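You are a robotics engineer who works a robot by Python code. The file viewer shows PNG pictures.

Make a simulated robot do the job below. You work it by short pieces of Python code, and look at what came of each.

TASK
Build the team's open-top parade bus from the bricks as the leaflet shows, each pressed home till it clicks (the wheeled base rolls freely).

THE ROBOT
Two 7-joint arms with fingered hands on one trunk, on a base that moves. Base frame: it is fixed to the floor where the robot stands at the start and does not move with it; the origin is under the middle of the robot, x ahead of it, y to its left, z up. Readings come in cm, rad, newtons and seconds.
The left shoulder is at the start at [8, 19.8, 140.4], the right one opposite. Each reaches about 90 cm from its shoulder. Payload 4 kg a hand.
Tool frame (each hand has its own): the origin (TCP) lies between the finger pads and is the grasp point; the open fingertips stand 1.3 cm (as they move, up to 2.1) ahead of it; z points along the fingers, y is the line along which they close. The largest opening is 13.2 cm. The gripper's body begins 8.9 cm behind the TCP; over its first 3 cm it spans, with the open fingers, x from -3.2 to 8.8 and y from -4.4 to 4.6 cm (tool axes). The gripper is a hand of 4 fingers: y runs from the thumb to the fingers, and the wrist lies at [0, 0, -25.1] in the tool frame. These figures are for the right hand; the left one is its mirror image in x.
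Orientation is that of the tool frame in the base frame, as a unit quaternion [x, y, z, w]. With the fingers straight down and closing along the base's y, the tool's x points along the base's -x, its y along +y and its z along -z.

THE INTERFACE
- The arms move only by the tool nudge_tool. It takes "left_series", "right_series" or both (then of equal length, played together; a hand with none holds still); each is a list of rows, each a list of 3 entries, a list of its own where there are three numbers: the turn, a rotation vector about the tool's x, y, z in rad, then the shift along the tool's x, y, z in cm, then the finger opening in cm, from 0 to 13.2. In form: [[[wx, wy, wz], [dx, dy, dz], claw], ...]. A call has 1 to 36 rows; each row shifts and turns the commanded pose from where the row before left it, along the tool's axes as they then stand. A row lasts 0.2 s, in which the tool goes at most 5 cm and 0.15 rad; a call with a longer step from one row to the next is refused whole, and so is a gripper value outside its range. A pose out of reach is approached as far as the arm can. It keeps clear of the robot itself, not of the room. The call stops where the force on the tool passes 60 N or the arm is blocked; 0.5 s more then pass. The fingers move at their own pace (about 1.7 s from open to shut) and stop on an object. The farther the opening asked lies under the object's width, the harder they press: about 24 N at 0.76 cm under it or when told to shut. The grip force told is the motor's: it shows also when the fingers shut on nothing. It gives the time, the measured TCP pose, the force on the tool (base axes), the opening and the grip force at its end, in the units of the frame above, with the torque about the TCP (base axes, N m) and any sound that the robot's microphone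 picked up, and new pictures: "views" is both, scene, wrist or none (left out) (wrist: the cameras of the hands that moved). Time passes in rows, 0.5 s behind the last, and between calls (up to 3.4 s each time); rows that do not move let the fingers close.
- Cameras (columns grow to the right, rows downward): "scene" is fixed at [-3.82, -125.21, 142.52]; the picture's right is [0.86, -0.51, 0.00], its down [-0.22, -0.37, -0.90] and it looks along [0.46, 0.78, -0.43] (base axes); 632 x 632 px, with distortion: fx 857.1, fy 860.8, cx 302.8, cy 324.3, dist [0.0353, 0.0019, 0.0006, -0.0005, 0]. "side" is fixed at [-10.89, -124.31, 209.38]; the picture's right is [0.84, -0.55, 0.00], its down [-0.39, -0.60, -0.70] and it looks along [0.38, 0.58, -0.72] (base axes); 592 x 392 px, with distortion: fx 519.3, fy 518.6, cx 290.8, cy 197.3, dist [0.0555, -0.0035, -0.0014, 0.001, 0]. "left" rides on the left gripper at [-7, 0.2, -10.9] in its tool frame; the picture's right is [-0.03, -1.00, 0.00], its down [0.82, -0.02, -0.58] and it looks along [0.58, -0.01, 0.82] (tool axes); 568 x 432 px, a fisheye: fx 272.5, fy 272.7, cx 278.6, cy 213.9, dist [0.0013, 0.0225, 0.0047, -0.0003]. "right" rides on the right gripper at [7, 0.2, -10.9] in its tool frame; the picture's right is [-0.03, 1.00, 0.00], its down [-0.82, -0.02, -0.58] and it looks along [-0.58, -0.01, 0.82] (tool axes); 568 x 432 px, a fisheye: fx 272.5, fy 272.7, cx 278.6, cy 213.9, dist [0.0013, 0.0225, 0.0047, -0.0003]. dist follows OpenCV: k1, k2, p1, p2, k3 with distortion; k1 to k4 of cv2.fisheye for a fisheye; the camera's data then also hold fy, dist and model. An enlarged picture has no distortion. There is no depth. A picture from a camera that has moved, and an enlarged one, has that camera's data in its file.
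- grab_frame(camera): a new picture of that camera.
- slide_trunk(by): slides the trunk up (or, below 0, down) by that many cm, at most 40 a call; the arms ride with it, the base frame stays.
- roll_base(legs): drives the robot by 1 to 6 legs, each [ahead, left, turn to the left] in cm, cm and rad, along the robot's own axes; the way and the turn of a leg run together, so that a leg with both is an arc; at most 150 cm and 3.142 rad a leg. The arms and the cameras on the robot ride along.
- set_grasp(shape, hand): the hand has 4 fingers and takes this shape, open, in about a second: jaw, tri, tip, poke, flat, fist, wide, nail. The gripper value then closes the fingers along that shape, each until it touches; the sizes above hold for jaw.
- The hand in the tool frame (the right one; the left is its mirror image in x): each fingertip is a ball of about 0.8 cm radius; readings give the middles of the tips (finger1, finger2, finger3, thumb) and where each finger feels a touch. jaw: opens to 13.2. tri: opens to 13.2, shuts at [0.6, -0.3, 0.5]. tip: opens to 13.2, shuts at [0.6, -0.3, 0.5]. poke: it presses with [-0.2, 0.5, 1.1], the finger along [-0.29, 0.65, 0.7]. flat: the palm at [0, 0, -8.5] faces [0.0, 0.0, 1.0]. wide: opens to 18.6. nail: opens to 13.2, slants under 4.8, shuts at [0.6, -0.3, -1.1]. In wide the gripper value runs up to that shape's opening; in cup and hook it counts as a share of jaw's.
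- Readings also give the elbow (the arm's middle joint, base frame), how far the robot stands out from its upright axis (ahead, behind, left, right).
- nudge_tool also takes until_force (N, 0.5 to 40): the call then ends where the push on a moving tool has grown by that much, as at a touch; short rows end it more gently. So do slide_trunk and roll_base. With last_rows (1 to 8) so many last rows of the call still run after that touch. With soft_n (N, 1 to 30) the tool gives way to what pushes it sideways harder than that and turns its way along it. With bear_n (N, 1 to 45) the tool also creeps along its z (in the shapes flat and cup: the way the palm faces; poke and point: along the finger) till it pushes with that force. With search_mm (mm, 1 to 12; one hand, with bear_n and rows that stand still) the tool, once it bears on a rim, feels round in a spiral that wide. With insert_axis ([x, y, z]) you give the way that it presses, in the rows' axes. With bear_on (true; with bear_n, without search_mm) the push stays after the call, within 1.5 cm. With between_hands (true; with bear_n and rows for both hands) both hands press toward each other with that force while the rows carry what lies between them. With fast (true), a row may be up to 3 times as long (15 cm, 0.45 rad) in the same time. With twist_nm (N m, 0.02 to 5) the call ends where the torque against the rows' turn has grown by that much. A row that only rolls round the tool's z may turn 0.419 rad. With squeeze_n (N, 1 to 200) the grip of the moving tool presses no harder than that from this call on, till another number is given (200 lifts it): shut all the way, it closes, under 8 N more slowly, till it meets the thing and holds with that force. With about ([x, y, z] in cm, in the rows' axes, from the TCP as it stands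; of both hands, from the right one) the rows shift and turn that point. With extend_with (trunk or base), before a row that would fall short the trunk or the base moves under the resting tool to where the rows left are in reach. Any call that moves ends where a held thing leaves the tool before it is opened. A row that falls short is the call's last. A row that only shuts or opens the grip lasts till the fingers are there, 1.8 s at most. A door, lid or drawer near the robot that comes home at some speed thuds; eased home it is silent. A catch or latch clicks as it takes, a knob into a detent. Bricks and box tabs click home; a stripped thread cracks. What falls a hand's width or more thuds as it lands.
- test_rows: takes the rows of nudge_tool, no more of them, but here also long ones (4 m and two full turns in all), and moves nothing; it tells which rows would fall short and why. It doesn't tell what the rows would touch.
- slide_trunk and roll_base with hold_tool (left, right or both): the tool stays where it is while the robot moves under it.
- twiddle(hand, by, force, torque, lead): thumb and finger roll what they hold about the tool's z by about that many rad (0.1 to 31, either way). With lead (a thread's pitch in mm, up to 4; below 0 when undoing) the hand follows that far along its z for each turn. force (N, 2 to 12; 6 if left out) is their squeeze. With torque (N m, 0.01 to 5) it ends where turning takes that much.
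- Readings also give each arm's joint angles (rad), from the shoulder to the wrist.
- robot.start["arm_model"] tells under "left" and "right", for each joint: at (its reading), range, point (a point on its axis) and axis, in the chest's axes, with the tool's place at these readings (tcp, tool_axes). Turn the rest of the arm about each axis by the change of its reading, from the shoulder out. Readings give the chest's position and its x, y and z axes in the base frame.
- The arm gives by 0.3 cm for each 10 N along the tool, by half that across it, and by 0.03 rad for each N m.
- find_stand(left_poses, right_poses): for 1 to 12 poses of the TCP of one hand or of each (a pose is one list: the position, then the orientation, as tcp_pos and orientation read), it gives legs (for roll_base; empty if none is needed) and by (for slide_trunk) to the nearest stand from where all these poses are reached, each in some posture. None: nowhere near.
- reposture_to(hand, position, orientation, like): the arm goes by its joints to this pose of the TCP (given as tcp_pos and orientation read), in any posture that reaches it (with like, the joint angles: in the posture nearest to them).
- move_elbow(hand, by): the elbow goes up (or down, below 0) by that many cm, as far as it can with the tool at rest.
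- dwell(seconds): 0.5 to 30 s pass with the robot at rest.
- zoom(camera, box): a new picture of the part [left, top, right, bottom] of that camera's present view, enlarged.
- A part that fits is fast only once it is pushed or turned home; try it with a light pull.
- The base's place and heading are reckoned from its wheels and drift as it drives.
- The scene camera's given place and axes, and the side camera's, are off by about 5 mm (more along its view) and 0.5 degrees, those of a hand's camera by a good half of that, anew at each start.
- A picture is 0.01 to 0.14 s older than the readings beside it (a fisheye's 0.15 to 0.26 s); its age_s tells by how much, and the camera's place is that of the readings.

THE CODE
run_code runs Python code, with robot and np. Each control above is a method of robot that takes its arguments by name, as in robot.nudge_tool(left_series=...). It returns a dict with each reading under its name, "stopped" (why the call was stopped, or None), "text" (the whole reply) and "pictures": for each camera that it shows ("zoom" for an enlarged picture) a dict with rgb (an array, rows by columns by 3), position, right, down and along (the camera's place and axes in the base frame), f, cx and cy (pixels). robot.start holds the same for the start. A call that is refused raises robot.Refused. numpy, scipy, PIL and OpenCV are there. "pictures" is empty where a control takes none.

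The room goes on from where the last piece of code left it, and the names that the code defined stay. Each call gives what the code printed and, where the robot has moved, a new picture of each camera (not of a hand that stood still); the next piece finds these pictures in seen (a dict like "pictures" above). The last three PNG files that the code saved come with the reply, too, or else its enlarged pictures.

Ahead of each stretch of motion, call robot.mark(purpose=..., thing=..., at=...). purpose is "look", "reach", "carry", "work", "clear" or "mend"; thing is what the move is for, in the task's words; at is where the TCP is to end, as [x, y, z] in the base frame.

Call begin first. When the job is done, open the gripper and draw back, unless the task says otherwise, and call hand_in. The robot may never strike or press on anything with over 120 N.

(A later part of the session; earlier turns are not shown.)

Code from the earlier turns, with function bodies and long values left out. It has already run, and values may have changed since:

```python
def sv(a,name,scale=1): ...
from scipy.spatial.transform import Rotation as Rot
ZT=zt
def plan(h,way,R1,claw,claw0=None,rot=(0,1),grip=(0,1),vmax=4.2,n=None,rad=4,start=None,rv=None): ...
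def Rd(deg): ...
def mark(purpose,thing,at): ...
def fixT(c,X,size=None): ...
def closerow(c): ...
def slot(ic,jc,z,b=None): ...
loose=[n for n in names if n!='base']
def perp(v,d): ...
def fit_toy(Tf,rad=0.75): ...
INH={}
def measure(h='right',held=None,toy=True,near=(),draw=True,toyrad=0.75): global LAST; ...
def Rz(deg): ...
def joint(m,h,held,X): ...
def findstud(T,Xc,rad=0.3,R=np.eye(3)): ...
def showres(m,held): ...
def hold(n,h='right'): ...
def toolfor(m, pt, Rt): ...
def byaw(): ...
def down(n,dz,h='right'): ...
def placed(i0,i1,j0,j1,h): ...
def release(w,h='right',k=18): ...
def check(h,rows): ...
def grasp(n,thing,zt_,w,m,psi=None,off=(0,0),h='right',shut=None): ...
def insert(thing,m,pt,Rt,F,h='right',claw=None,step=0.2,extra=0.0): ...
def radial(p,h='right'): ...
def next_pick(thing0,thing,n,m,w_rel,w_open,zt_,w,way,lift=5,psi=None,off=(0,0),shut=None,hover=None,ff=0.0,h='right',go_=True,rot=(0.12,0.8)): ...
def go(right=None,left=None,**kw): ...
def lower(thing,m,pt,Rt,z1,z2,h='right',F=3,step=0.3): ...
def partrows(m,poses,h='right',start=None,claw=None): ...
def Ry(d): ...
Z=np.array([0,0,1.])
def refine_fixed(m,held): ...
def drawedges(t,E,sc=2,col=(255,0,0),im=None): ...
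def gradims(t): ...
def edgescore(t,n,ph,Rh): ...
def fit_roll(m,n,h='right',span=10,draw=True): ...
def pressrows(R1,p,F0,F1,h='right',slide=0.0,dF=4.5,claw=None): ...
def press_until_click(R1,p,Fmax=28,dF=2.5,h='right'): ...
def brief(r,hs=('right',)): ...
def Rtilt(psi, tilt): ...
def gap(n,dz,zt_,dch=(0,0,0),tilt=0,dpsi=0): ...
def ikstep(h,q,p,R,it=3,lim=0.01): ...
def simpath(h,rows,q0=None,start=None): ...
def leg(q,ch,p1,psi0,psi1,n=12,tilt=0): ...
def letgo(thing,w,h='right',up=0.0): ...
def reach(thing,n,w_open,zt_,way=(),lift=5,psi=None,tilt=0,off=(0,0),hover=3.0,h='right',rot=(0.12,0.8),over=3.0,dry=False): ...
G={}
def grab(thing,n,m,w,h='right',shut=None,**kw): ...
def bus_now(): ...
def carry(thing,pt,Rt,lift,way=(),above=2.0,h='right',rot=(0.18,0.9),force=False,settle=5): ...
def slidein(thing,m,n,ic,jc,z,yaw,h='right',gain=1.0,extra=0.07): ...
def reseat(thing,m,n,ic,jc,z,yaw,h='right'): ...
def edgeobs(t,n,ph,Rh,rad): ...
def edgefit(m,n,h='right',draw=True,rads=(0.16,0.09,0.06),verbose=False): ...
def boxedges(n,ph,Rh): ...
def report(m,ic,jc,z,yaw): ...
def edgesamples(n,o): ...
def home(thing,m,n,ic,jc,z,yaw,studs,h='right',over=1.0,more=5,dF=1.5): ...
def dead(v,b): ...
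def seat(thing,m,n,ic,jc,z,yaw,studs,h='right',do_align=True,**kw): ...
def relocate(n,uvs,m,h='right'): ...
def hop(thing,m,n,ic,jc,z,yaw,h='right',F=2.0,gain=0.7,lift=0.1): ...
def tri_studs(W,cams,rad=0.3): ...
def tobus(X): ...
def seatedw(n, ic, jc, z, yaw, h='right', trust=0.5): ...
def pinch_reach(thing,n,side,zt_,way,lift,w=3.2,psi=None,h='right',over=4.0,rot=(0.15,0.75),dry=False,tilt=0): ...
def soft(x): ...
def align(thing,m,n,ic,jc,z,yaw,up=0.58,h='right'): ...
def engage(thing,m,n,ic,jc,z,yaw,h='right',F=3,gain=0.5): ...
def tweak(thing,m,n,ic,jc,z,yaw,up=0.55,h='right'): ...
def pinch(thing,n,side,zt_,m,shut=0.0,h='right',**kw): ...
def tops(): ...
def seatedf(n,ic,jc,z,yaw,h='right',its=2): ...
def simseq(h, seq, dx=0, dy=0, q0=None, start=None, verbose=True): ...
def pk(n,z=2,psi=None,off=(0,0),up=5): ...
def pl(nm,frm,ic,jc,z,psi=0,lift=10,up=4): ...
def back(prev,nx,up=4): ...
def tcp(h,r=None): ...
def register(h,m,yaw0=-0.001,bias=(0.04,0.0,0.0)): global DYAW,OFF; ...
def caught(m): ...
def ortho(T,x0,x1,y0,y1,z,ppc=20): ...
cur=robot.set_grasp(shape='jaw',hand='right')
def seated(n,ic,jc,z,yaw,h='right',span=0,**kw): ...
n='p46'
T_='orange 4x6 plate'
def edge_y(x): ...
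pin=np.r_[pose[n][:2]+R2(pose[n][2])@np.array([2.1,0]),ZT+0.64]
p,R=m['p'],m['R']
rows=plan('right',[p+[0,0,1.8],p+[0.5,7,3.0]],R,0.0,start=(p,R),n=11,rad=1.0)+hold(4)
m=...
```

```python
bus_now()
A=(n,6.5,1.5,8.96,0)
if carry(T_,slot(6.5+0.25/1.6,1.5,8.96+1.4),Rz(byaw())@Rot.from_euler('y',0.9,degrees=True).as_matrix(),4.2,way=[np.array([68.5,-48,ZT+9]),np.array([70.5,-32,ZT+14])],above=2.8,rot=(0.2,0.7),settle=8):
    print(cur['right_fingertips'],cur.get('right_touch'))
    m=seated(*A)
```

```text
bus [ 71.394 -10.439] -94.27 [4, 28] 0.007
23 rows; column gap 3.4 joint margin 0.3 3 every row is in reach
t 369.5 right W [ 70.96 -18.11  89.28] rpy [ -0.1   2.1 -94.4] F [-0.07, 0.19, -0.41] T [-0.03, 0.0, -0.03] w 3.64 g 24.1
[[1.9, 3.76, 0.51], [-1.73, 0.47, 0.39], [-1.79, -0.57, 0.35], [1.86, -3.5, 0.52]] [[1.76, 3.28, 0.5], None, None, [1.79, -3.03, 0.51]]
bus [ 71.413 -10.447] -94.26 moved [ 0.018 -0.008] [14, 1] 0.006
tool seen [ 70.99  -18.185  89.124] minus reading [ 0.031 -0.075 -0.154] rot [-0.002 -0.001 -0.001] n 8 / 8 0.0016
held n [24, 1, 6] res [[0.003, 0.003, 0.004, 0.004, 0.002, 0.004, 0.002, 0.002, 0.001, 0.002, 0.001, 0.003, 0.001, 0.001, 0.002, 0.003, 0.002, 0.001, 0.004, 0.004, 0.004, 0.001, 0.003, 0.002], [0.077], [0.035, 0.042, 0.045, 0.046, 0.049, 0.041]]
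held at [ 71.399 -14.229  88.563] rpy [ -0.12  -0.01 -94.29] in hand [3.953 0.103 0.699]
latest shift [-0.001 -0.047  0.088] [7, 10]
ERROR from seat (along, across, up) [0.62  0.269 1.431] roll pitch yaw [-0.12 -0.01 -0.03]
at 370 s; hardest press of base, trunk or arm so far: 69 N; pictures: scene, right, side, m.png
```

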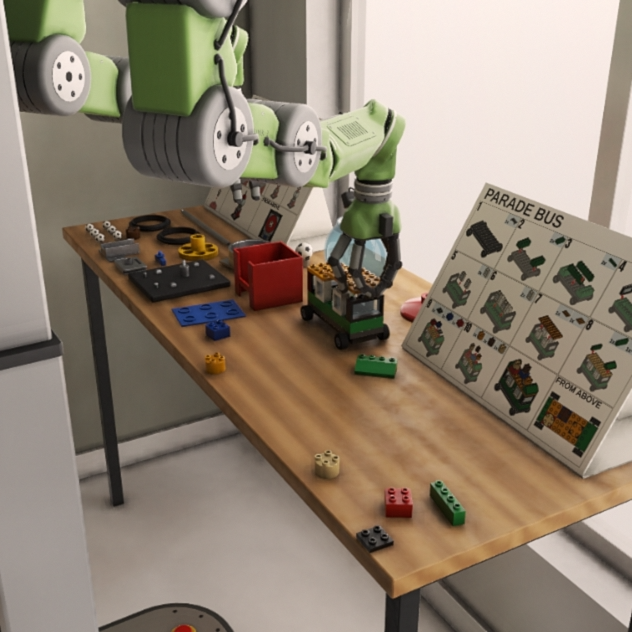

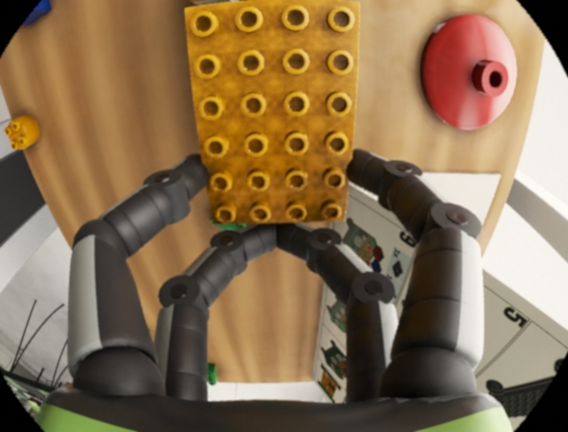

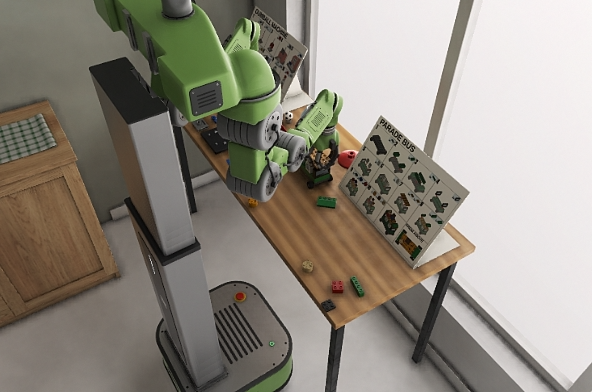

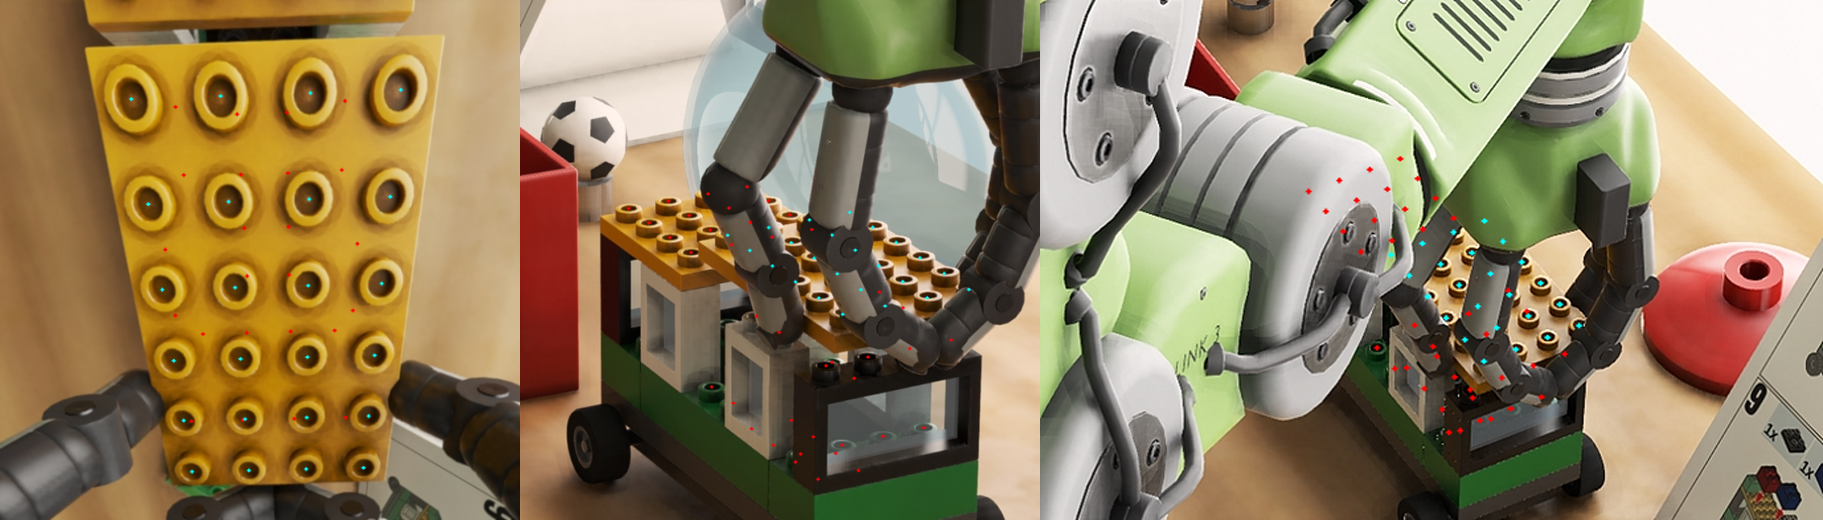

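```python
A2=(n,6.5+0.16/1.6,1.5,8.96,0)
m=report(m,*A2[1:]); m=align(T_,m,*A2,up=0.6); m=report(m,*A[1:])
```

```text
ERROR from seat (along, across, up) [0.46  0.269 1.431] roll pitch yaw [-0.12 -0.01 -0.03]
t 371.0 right W [ 70.68 -17.58  88.71] rpy [ -0.1   2.1 -94.4] F [0.01, 0.09, -0.09] T [-0.03, 0.01, 0.01] w 3.64 g 23.9
bus [ 71.417 -10.45 ] -94.22 moved [ 0.004 -0.003] [9, 1] 0.0036
tool seen [ 70.764 -17.804  88.549] minus reading [ 0.087 -0.224 -0.159] rot [-0.002 -0.001 -0.   ] n 8 / 8 0.0021
held n [24, 5, 6] res [[0.005, 0.006, 0.008, 0.008, 0.004, 0.006, 0.004, 0.003, 0.004, 0.003, 0.001, 0.003, 0.002, 0.001, 0.002, 0.004, 0.003, 0.001, 0.004, 0.006, 0.003, 0.001, 0.003, 0.005], [0.052, 0.056, 0.057, 0.061, 0.062], [0.047, 0.04, 0.045, 0.048, 0.053, 0.052]]
held at [ 71.173 -13.847  87.992] rpy [ -0.05  -0.03 -94.26] in hand [3.955 0.104 0.694]
latest shift [-0.012  0.006  0.059] [9, 8]
ERROR from seat (along, across, up) [ 0.041 -0.005  0.832] roll pitch yaw [-0.05 -0.03 -0.04]
asked [-0.164  0.335 -0.621] [0. 0. 0.] got [-0.237  0.435 -0.6  ]
ERROR from seat (along, across, up) [ 0.201 -0.005  0.832] roll pitch yaw [-0.05 -0.03 -0.04]
at 371 s; hardest press of base, trunk or arm so far: 69 N; pictures: scene, right, side, m.png
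```

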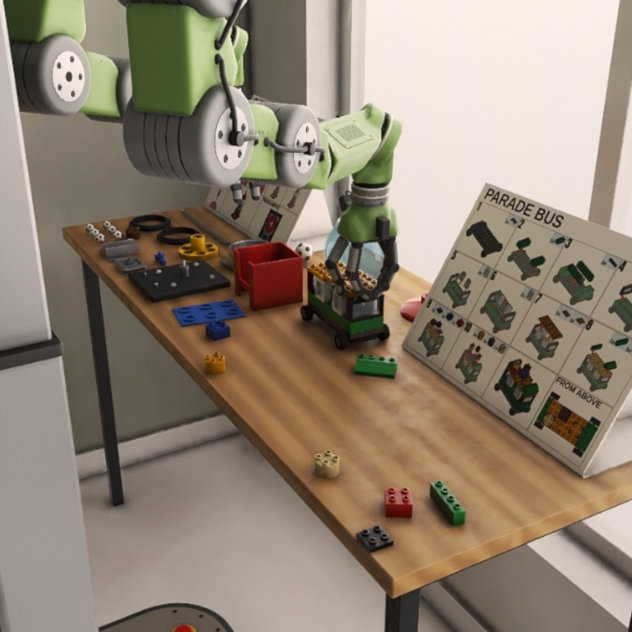

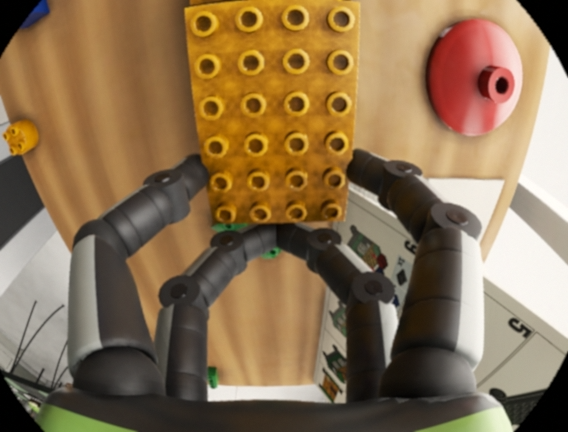

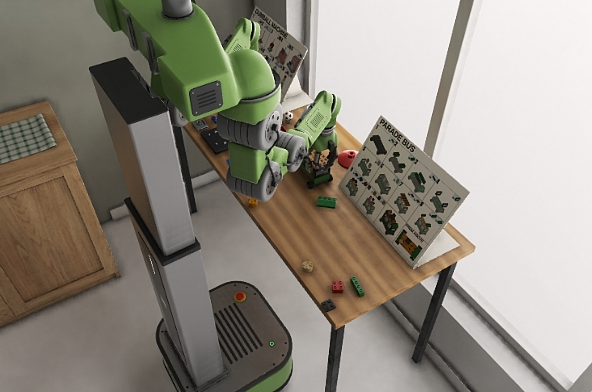

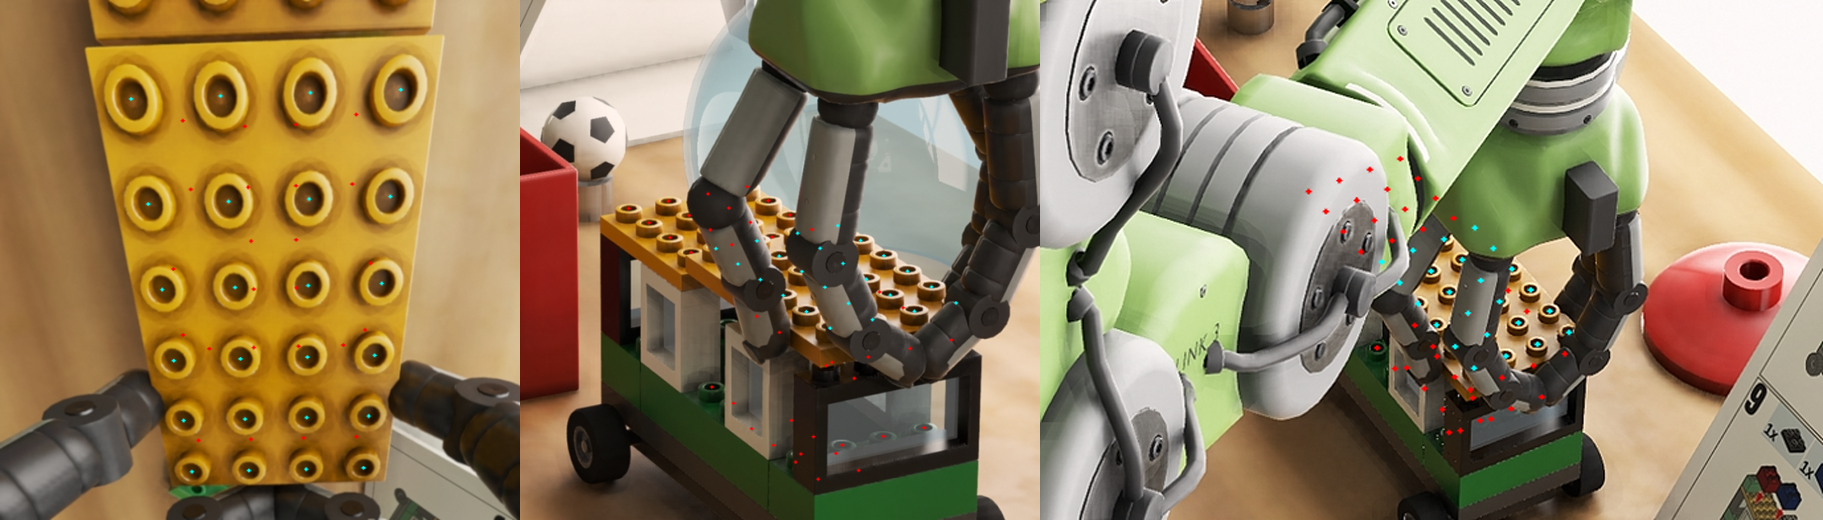

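```python
R=m['R']; Rb=Rz(byaw())
rows=[[[0,0,0],(R.T@(Rb@np.array([-0.02,-0.01,-0.14]))).tolist(),0.0]]*2+hold(1)+[[[0,0,0],(R.T@(Rb@np.array([-0.075,0,0]))).tolist(),0.0]]*2+hold(4)
mark('carry',T_,m['p']+Rb@np.array([-0.2,0,-0.28])); go(right=rows); m=seated(*A)
```

```text
t 372.9 right W [ 70.53 -17.42  88.41] rpy [ -0.1   2.1 -94.4] F [0.02, 0.19, -0.21] T [0.0, -0.03, 0.01] w 3.66 g 24.5
bus [ 71.415 -10.449] -94.22 moved [-0.001  0.001] [11, 1] 0.0053
tool seen [ 70.667 -17.699  88.297] minus reading [ 0.139 -0.278 -0.111] rot [-0.002 -0.001 -0.   ] n 7 / 7 0.0014
held n [24, 7, 7] res [[0.007, 0.008, 0.011, 0.012, 0.006, 0.008, 0.005, 0.006, 0.005, 0.005, 0.001, 0.003, 0.003, 0.002, 0.004, 0.007, 0.003, 0.002, 0.005, 0.008, 0.003, 0.001, 0.004, 0.007], [0.04, 0.043, 0.046, 0.049, 0.051, 0.049, 0.051], [0.043, 0.039, 0.037, 0.037, 0.043, 0.044, 0.038]]
held at [ 71.058 -13.739  87.747] rpy [  0.17  -0.08 -94.27] in hand [3.957 0.086 0.688]
latest shift [-0.013  0.009  0.046] [7, 7]
ERROR from seat (along, across, up) [ 0.099 -0.128  0.573] roll pitch yaw [ 0.17 -0.08 -0.04]
at 373 s; hardest press of base, trunk or arm so far: 69 N; pictures: scene, side, m.png
```

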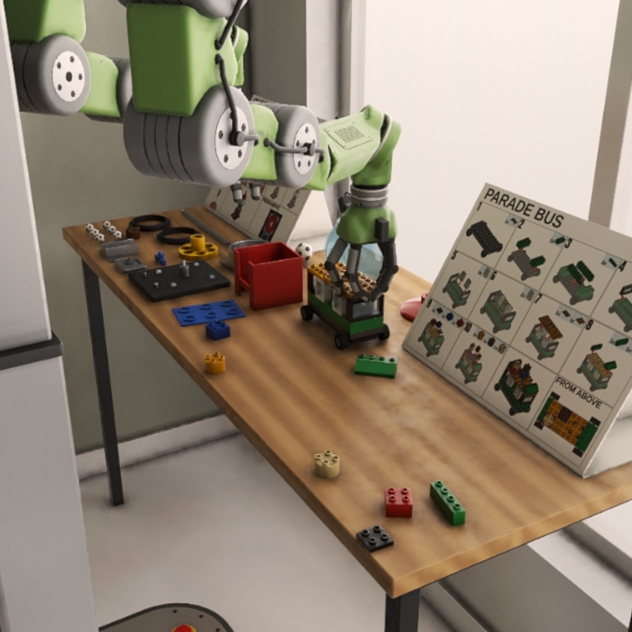

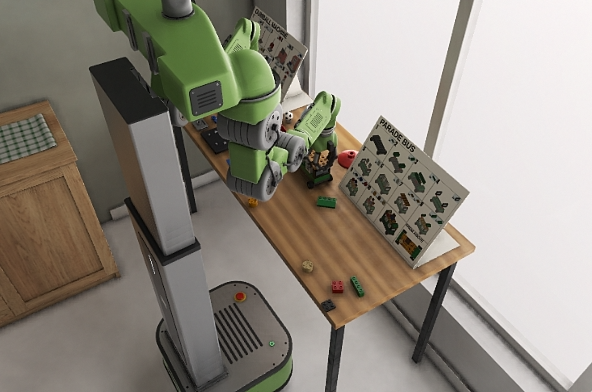

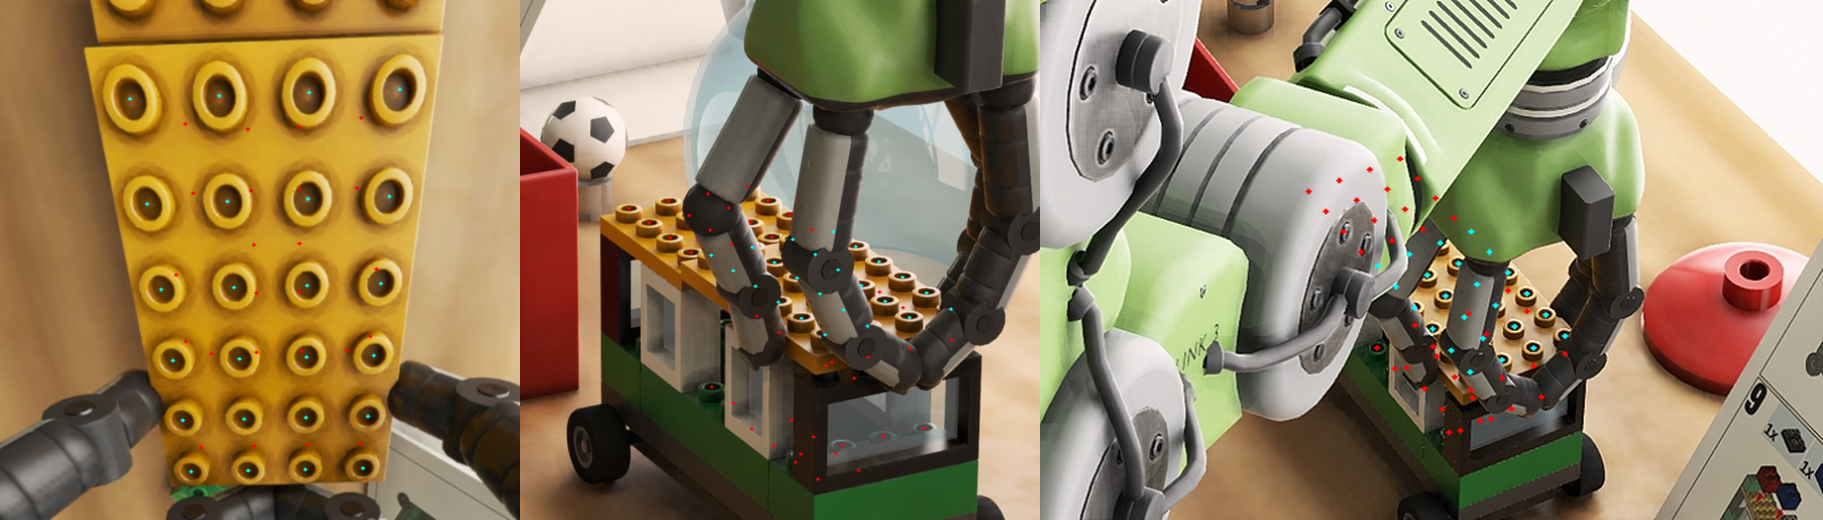

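```python
R=m['R']; d=Rb@np.array([-0.075,0.085,-0.03])
mark('carry',T_,m['p']+d); go(right=[[[0,0,0],(R.T@d/2).tolist(),0.0]]*2+hold(4)); m=seated(*A)
```

```text
t 374.2 right W [ 70.7  -17.38  88.23] rpy [ -0.1   2.1 -94.4] F [-0.06, -0.14, 0.3] T [0.0, -0.02, -0.02] w 3.66 g 24.4
bus [ 71.415 -10.449] -94.22 moved [0. 0.] [11, 1] 0.0032
tool seen [ 70.723 -17.586  88.16 ] minus reading [ 0.026 -0.206 -0.068] rot [-0.002 -0.001 -0.001] n 7 / 7 0.0019
held n [24, 7, 7] res [[0.009, 0.009, 0.011, 0.012, 0.006, 0.008, 0.007, 0.006, 0.005, 0.004, 0.0, 0.005, 0.002, 0.001, 0.003, 0.006, 0.003, 0.002, 0.006, 0.01, 0.003, 0.001, 0.005, 0.008], [0.051, 0.045, 0.051, 0.054, 0.054, 0.054, 0.058], [0.043, 0.043, 0.042, 0.042, 0.044, 0.048, 0.042]]
held at [ 71.113 -13.626  87.612] rpy [  0.15  -0.07 -94.27] in hand [3.957 0.084 0.685]
latest shift [-0.002  0.009  0.051] [9, 7]
ERROR from seat (along, across, up) [-0.018 -0.07   0.443] roll pitch yaw [ 0.15 -0.07 -0.05]
at 374 s; hardest press of base, trunk or arm so far: 69 N; pictures: scene, side, m.png
```

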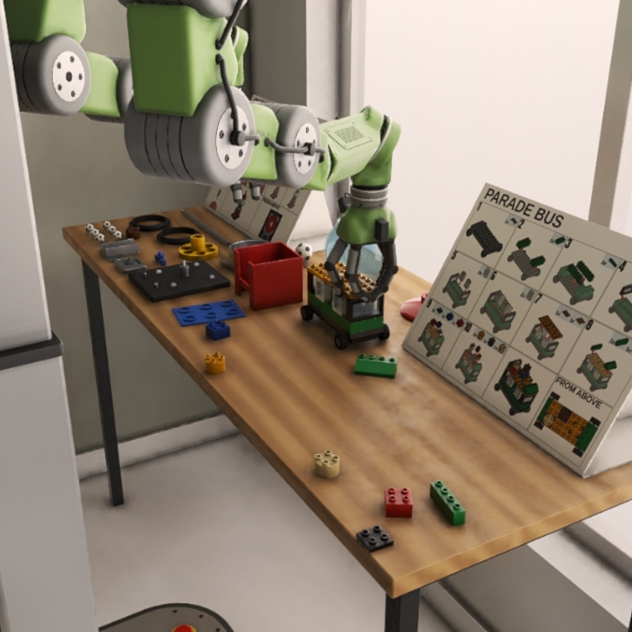

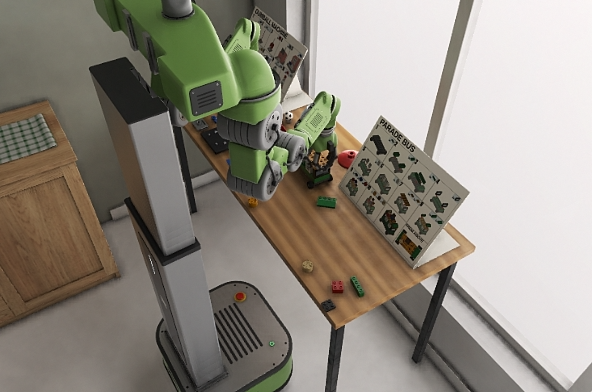

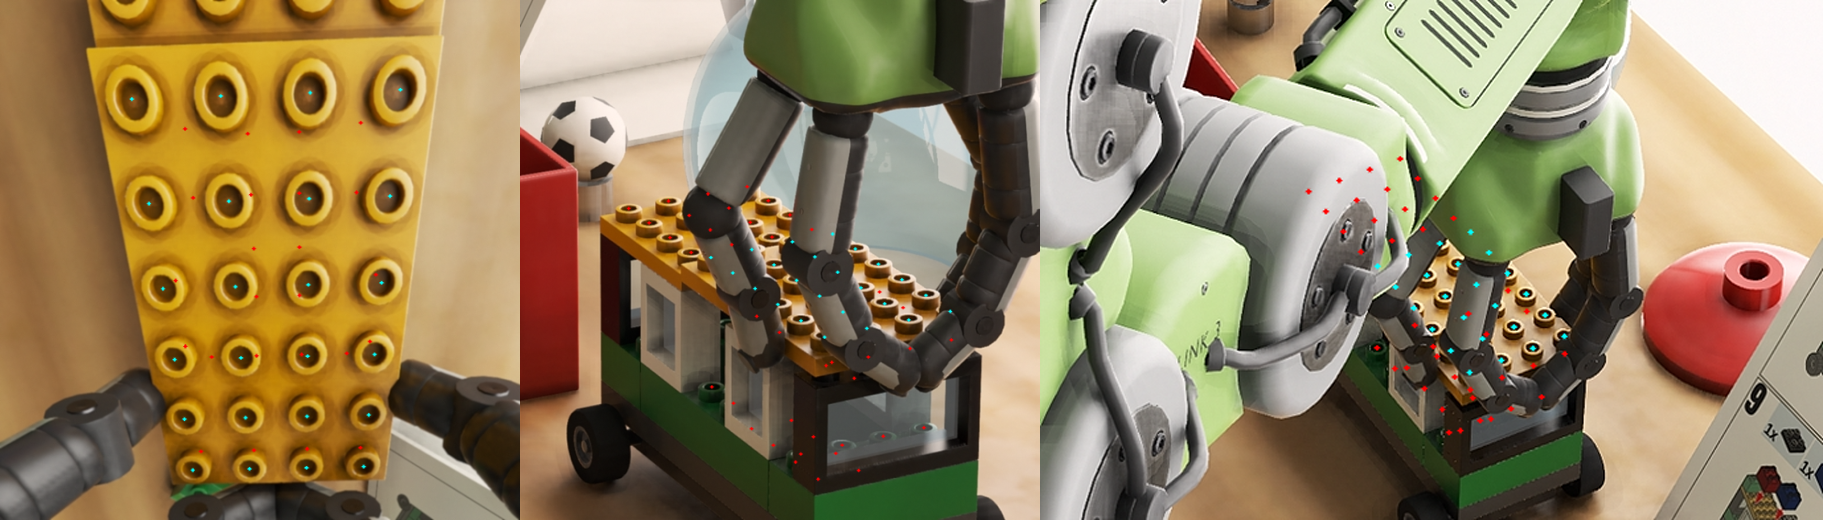

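```python
R=m['R']; d=Rb@np.array([0.0,0.05,0])
rows=[[[0,0,0],(R.T@d).tolist(),0.0]]+hold(1)+[[[0,0,0],(R.T@(-0.11*Z)).tolist(),0.0]]+pressrows(R,m['p'],0,2.5)+hold(3)
mark('work',T_,m['p']-0.1*Z); go(right=rows); m=caught(seated(*A))
```

```text
t 375.7 right W [ 70.71 -17.19  88.18] rpy [ -0.1   2.1 -94.4] F [0.96, -0.13, 0.94] T [0.02, 0.02, 0.01] w 3.66 g 23.8
bus [ 71.414 -10.366] -94.29 moved [-0.001  0.083] [10, 1] 0.0035
tool seen [ 70.778 -17.499  88.047] minus reading [ 0.071 -0.308 -0.131] rot [-0.002 -0.001 -0.001] n 7 / 7 0.0018
held n [24, 7, 7] res [[0.008, 0.009, 0.011, 0.011, 0.006, 0.008, 0.005, 0.006, 0.004, 0.004, 0.001, 0.004, 0.003, 0.001, 0.003, 0.007, 0.003, 0.001, 0.005, 0.009, 0.004, 0.001, 0.005, 0.007], [0.047, 0.044, 0.048, 0.053, 0.05, 0.051, 0.054], [0.031, 0.037, 0.036, 0.034, 0.034, 0.038, 0.03]]
held at [ 71.171 -13.538  87.534] rpy [  0.08   0.12 -94.32] in hand [3.959 0.085 0.653]
latest shift [-0.006 -0.002  0.052] [8, 7]
ERROR from seat (along, across, up) [-0.016 -0.011  0.365] roll pitch yaw [ 0.08  0.12 -0.03]
CAUGHT
at 376 s; hardest press of base, trunk or arm so far: 69 N; pictures: scene, side, m.png
```

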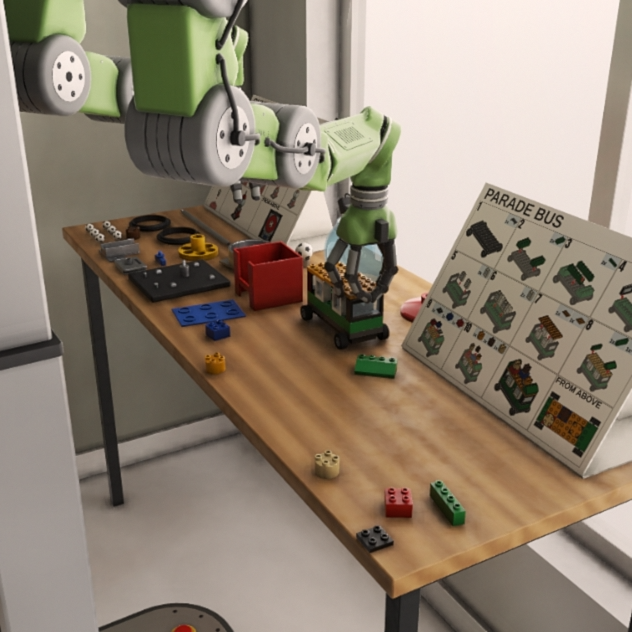

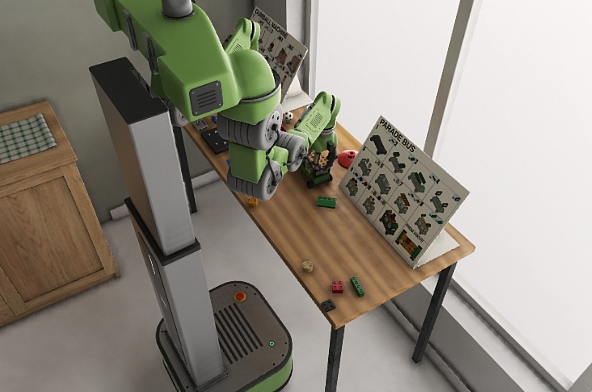

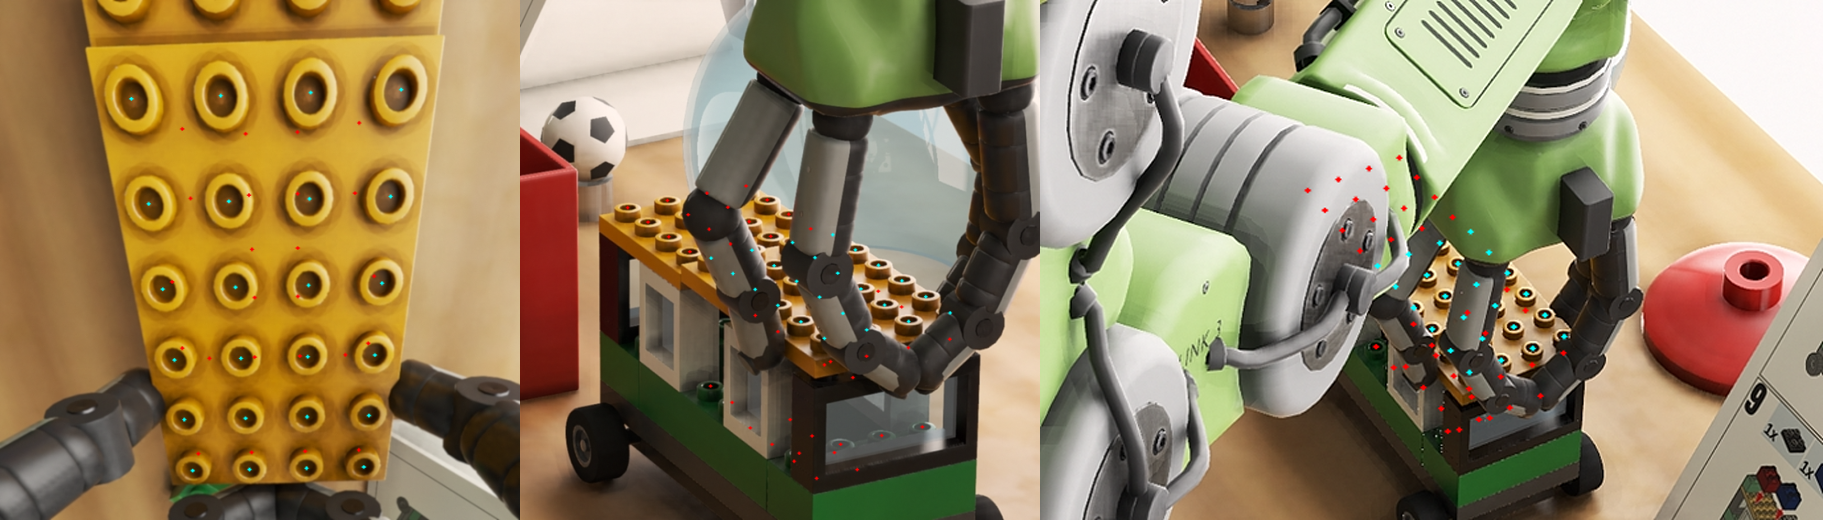

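```python
p,R=m['p'],m['R']; ph,Rh=m['ph'],m['Rh']
rows=[[[0,0,0],(R.T@np.array([0.04,0,0.02])).tolist(),0.0]]+closerow(7.5)+[[[0,0,0],[0,0,0],7.5]]
mark('clear',T_,p); go(right=rows); print(cur['right_fingertips'])
Rg=Rd(byaw()); g=np.r_[slot(7.5,1.5,0)[:2],ph[2]+2.05]; G['right']=(g,Rg)
rows=[[[0,0,0],(R.T@(d*Z)).tolist(),7.5] for d in (0.8,1.3)]+plan('right',[p+[0,0,3.0],g+[0,0,1.0]],Rg,1.6,claw0=1.6,start=(p+2.1*Z,R),n=5,rad=1)+[[[0,0,0],[0,0,0],1.6]]*5
rows[2][2]=6.5
if check('right',rows):
    mark('reach',T_,g); go(right=rows,until_force=4); print(cur['right_fingertips'],cur.get('right_touch'))
    p,R=tcp('right'); INH['right']=(R.T@(ph-(p+[0.07,-0.25,-0.06])),R.T@Rh); m=seated(*A); e=m['R'].T@(np.r_[slot(7.5,1.5,0)[:2],m['ph'][2]+2.05]-m['p']); print('to go',e)
```

```text
t 377.8 right W [ 70.76 -17.31  88.12] rpy [  0.    2.  -94.4] F [0.0, 0.02, -0.02] T [-0.03, -0.02, 0.02] w 7.65 g 0.1
[[1.83, 4.75, 0.47], [-1.79, 4.51, 0.55], [-1.81, -4.45, 0.54], [1.83, -4.66, 0.55]]
12 rows; column gap 9.7 joint margin 0.33 4 every row is in reach
t 381.1 right W [ 71.23 -14.91  90.74] rpy [ -0.3  -0.2 -94.2] F [0.26, 0.17, -0.1] T [-0.02, 0.01, -0.04] w 1.64 g 0.1
[[1.82, 1.62, 0.41], [-1.82, 1.61, 0.45], [-1.77, -1.5, 0.46], [1.75, -1.59, 0.5]] None
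bus [ 71.41  -10.365] -94.26 moved [-0.004  0.001] [15, 2] 0.0047
tool seen [ 71.207 -15.153  90.606] minus reading [-0.028 -0.243 -0.132] rot [ 0.    -0.003 -0.003] n 12 / 12 0.0036
held n [19, 15, 13] res [[0.01, 0.008, 0.007, 0.008, 0.007, 0.004, 0.002, 0.004, 0.006, 0.001, 0.003, 0.002, 0.006, 0.007, 0.004, 0.005, 0.005, 0.004, 0.002], [0.006, 0.002, 0.003, 0.006, 0.007, 0.01, 0.006, 0.009, 0.012, 0.009, 0.01, 0.011, 0.011, 0.01, 0.011], [0.018, 0.018, 0.011, 0.01, 0.021, 0.022, 0.015, 0.017, 0.011, 0.011, 0.006, 0.013, 0.02]]
held at [ 71.168 -13.545  87.565] rpy [  0.     0.04 -94.36] in hand [ 1.608 -0.155  3.037]
latest shift [-0.006  0.001  0.007] [16, 13]
ERROR from seat (along, across, up) [-0.011 -0.011  0.352] roll pitch yaw [ 0.    0.04 -0.09]
to go [-0.009 -0.144  0.991]
at 381 s; hardest press of base, trunk or arm so far: 69 N; pictures: scene, right, side, m.png
```

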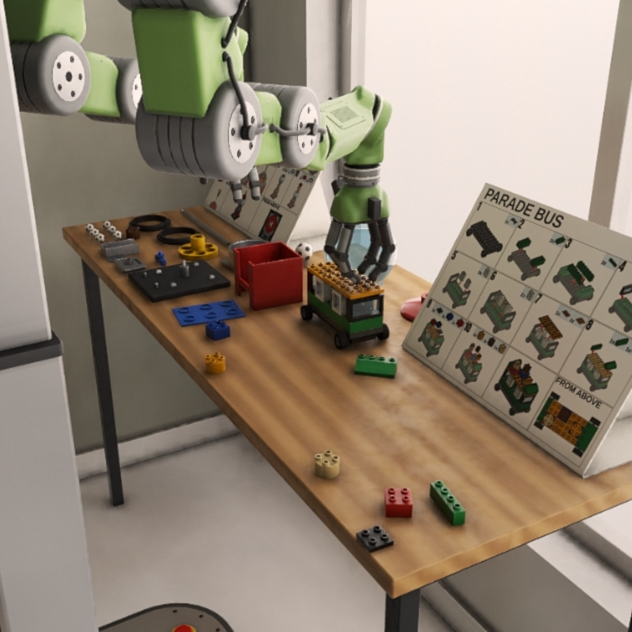

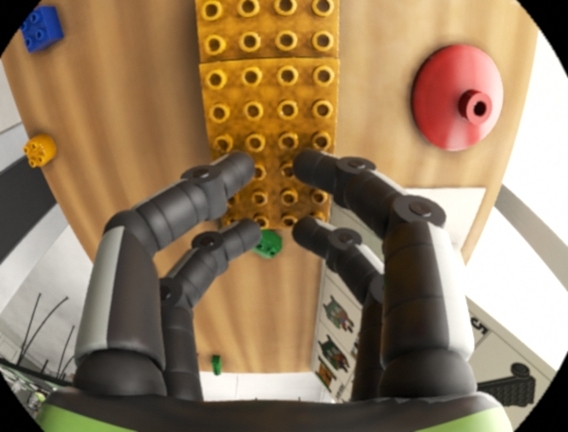

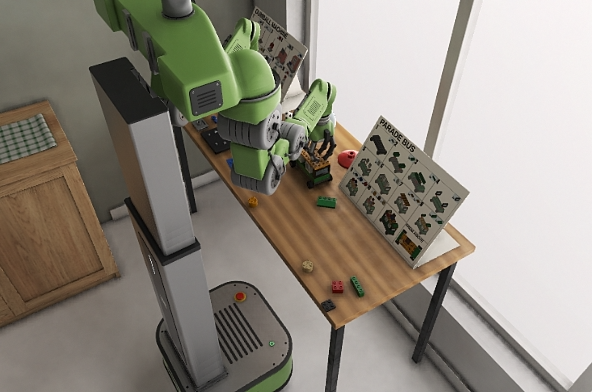

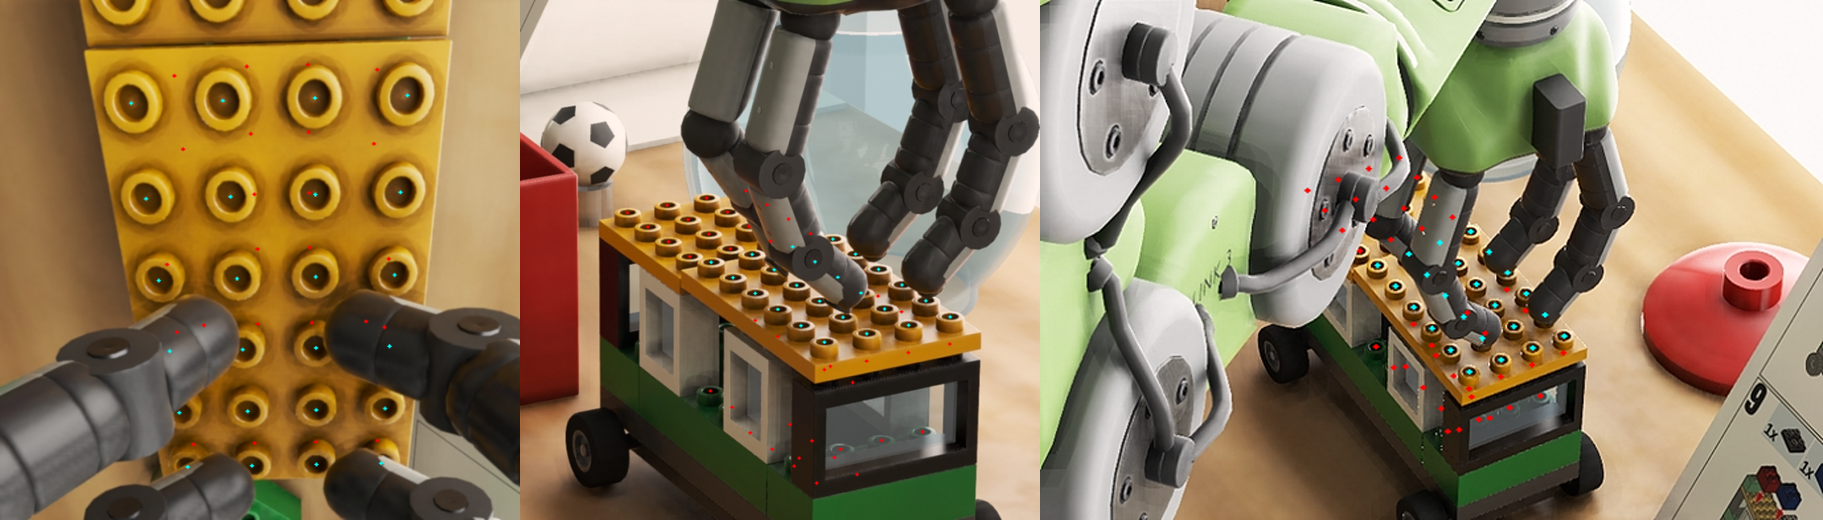

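```python
import inspect
mark('work',T_,m['p']-np.array([0,0,e[2]]))
go(right=[[[0,0,0],[0.6*e[0],0.5*e[1],0.35],1.6],[[0,0,0],[0,0,0.35],1.6],[[0,0,0],[0,0,e[2]-0.75],1.6]]+pressrows(m['R'],m['p'],0,4,dF=2.5)+hold(3),until_force=8)
print(cur['text'][:900])
INH['right']=(np.array([1.6,0,2.05]),INH['right'][1])
m=seated(*A)
```

```text
t 383.2 right W [ 71.   -14.86  89.68] rpy [ -0.1   0.1 -94.4] F [1.87, -0.03, 2.83] T [-0.07, 0.0, -0.01] w 1.48 g 0.0
t: 383.2
left_tcp_pos: [64.69, 18.44, 97.94]
left_orientation: [0.003, 1.0, 0.0, -0.001]
left_contact_force: [0.5, 0.2, 0.3]
left_mean force: [-0.18, 0.01, 0.06]
left_torque: [-0.01, 0.03, 0.0]
left_gripper_width: 13.18
left_grasp_force: 0.0
left_shape: jaw
left_fingertips: [[-1.79, 7.43, 0.5], [1.82, 7.35, 0.52], [1.77, -7.41, 0.52], [-1.86, -7.32, 0.5]]
left_joint angles: [0.593, -0.447, 1.536, 0.695, 2.342, 2.236, -2.964]
left_elbow: [39.15, 1.27, 120.27]
right_tcp_pos: [71.37, -15.31, 89.51]
right_orientation: [0.734, 0.679, 0.0, -0.001]
right_contact_force: [2.0, -0.4, 3.8]
right_mean force: [1.87, -0.03, 2.83]
right_torque: [-0.07, 0.0, -0.01]
right_gripper_width: 1.48
right_grasp_force: 0.0
right_shape: jaw
right_fingertips: [[1.82, 1.62, 0.41], [-1.82, 1.61, 0.45], [-1.77, -1.5, 0.46], [1.83, -1.49, 0.62]]
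right_touch: [-, [-2.24, 1.57, 1.09], [-2.31, -1.88, 1.15], [2.25, -1.83, 
bus [ 71.393 -10.317] -94.18 moved [-0.017  0.049] [11, 2] 0.0094
tool seen [ 70.96  -15.176  89.582] minus reading [-0.044 -0.316 -0.096] rot [-0.003 -0.    -0.   ] n 12 / 12 0.0053
held n [18, 12, 5] res [[0.01, 0.009, 0.006, 0.008, 0.007, 0.004, 0.003, 0.003, 0.009, 0.005, 0.004, 0.008, 0.008, 0.007, 0.004, 0.007, 0.007, 0.004], [0.001, 0.015, 0.005, 0.011, 0.021, 0.002, 0.013, 0.008, 0.011, 0.012, 0.01, 0.02], [0.029, 0.022, 0.004, 0.023, 0.011]]
held at [ 71.147 -13.498  87.556] rpy [  0.24  -0.01 -94.35] in hand [1.692 0.059 2.023]
latest shift [-0.017 -0.01   0.015] [14, 8]
ERROR from seat (along, across, up) [ 0.002 -0.03   0.351] roll pitch yaw [ 0.24 -0.01 -0.18]
at 383 s; hardest press of base, trunk or arm so far: 69 N; pictures: scene, right, side, m.png
```

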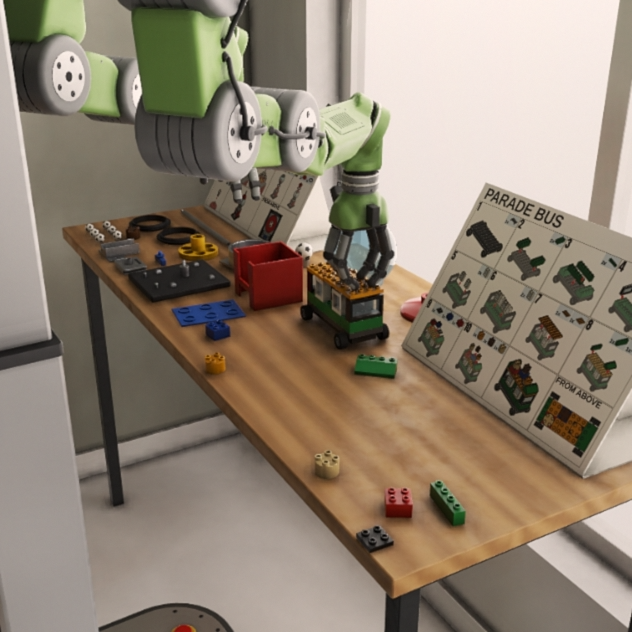

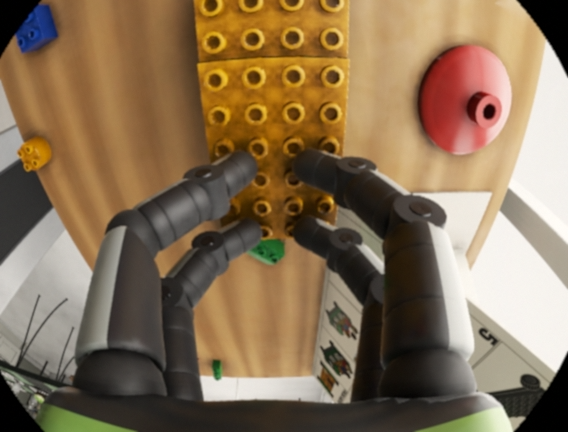

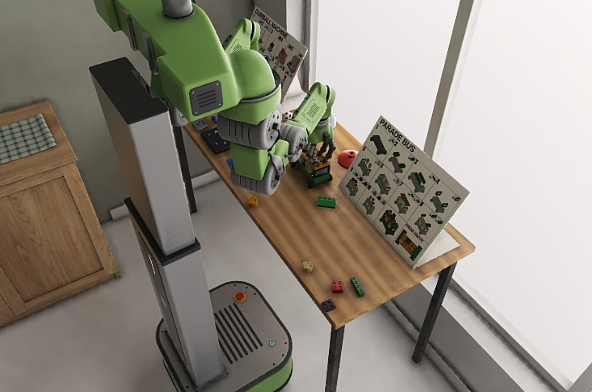

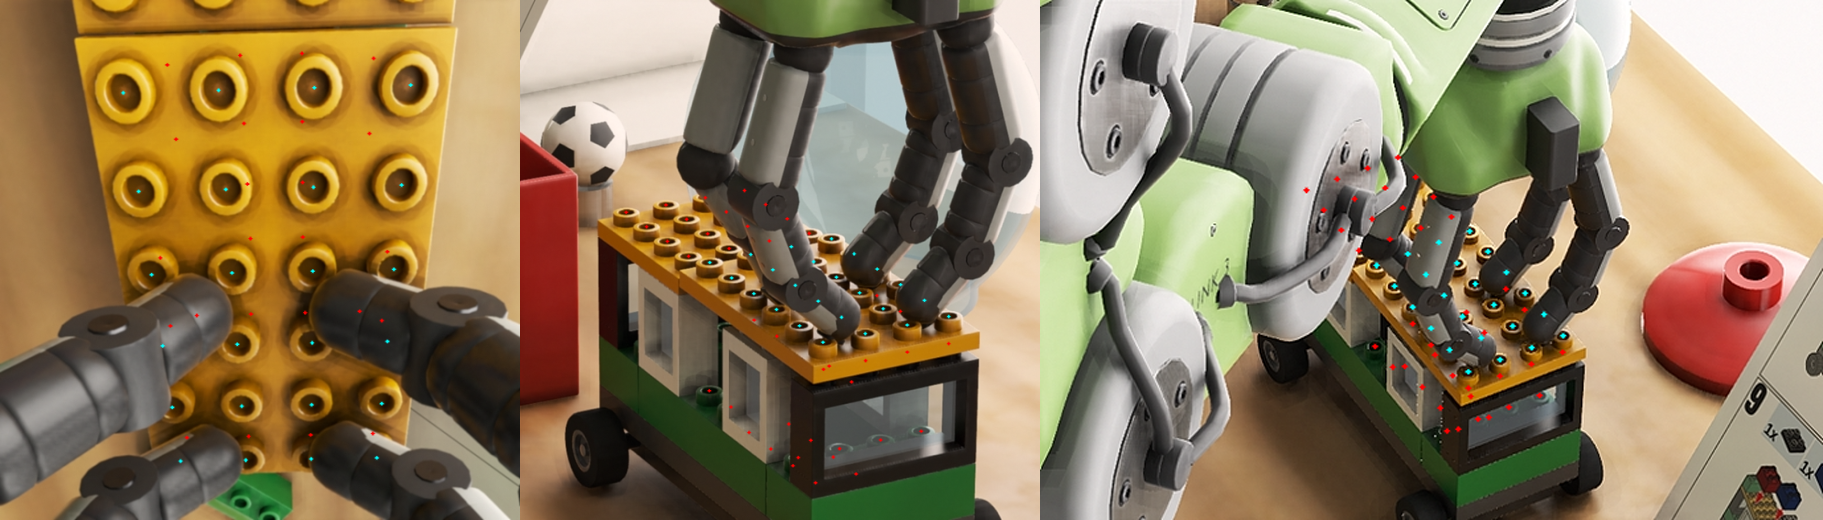

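```python
mark('work',T_,m['p']-0.3*Z)
go(right=pressrows(m['R'],m['p'],2.8,12,dF=3.2)+hold(3))
print('click' in cur['text'])
m=seated(*A)
```

```text
t 384.9 right W [ 71.   -14.98  89.46] rpy [  0.1   0.1 -94.6] F [2.96, -0.46, 11.6] T [0.04, -0.07, -0.03] w 1.57 g 0.0
False
bus [ 71.404 -10.319] -94.35 moved [ 0.012 -0.002] [11, 2] 0.006
tool seen [ 71.03  -15.19   89.523] minus reading [ 0.025 -0.21   0.066] rot [-0.002 -0.003  0.002] n 12 / 12 0.0036
held n [17, 11, 5] res [[0.006, 0.006, 0.003, 0.004, 0.004, 0.003, 0.002, 0.001, 0.008, 0.006, 0.002, 0.007, 0.004, 0.007, 0.001, 0.006, 0.006], [0.005, 0.005, 0.002, 0.006, 0.007, 0.006, 0.009, 0.01, 0.009, 0.017, 0.016], [0.029, 0.021, 0.014, 0.021, 0.027]]
held at [ 71.16  -13.503  87.522] rpy [  0.33   0.08 -94.39] in hand [ 1.694 -0.009  2.   ]
latest shift [-0.006  0.005  0.004] [13, 6]
ERROR from seat (along, across, up) [-0.011 -0.009  0.306] roll pitch yaw [ 0.33  0.08 -0.05]
at 385 s; hardest press of base, trunk or arm so far: 69 N; pictures: scene, side, m.png
```

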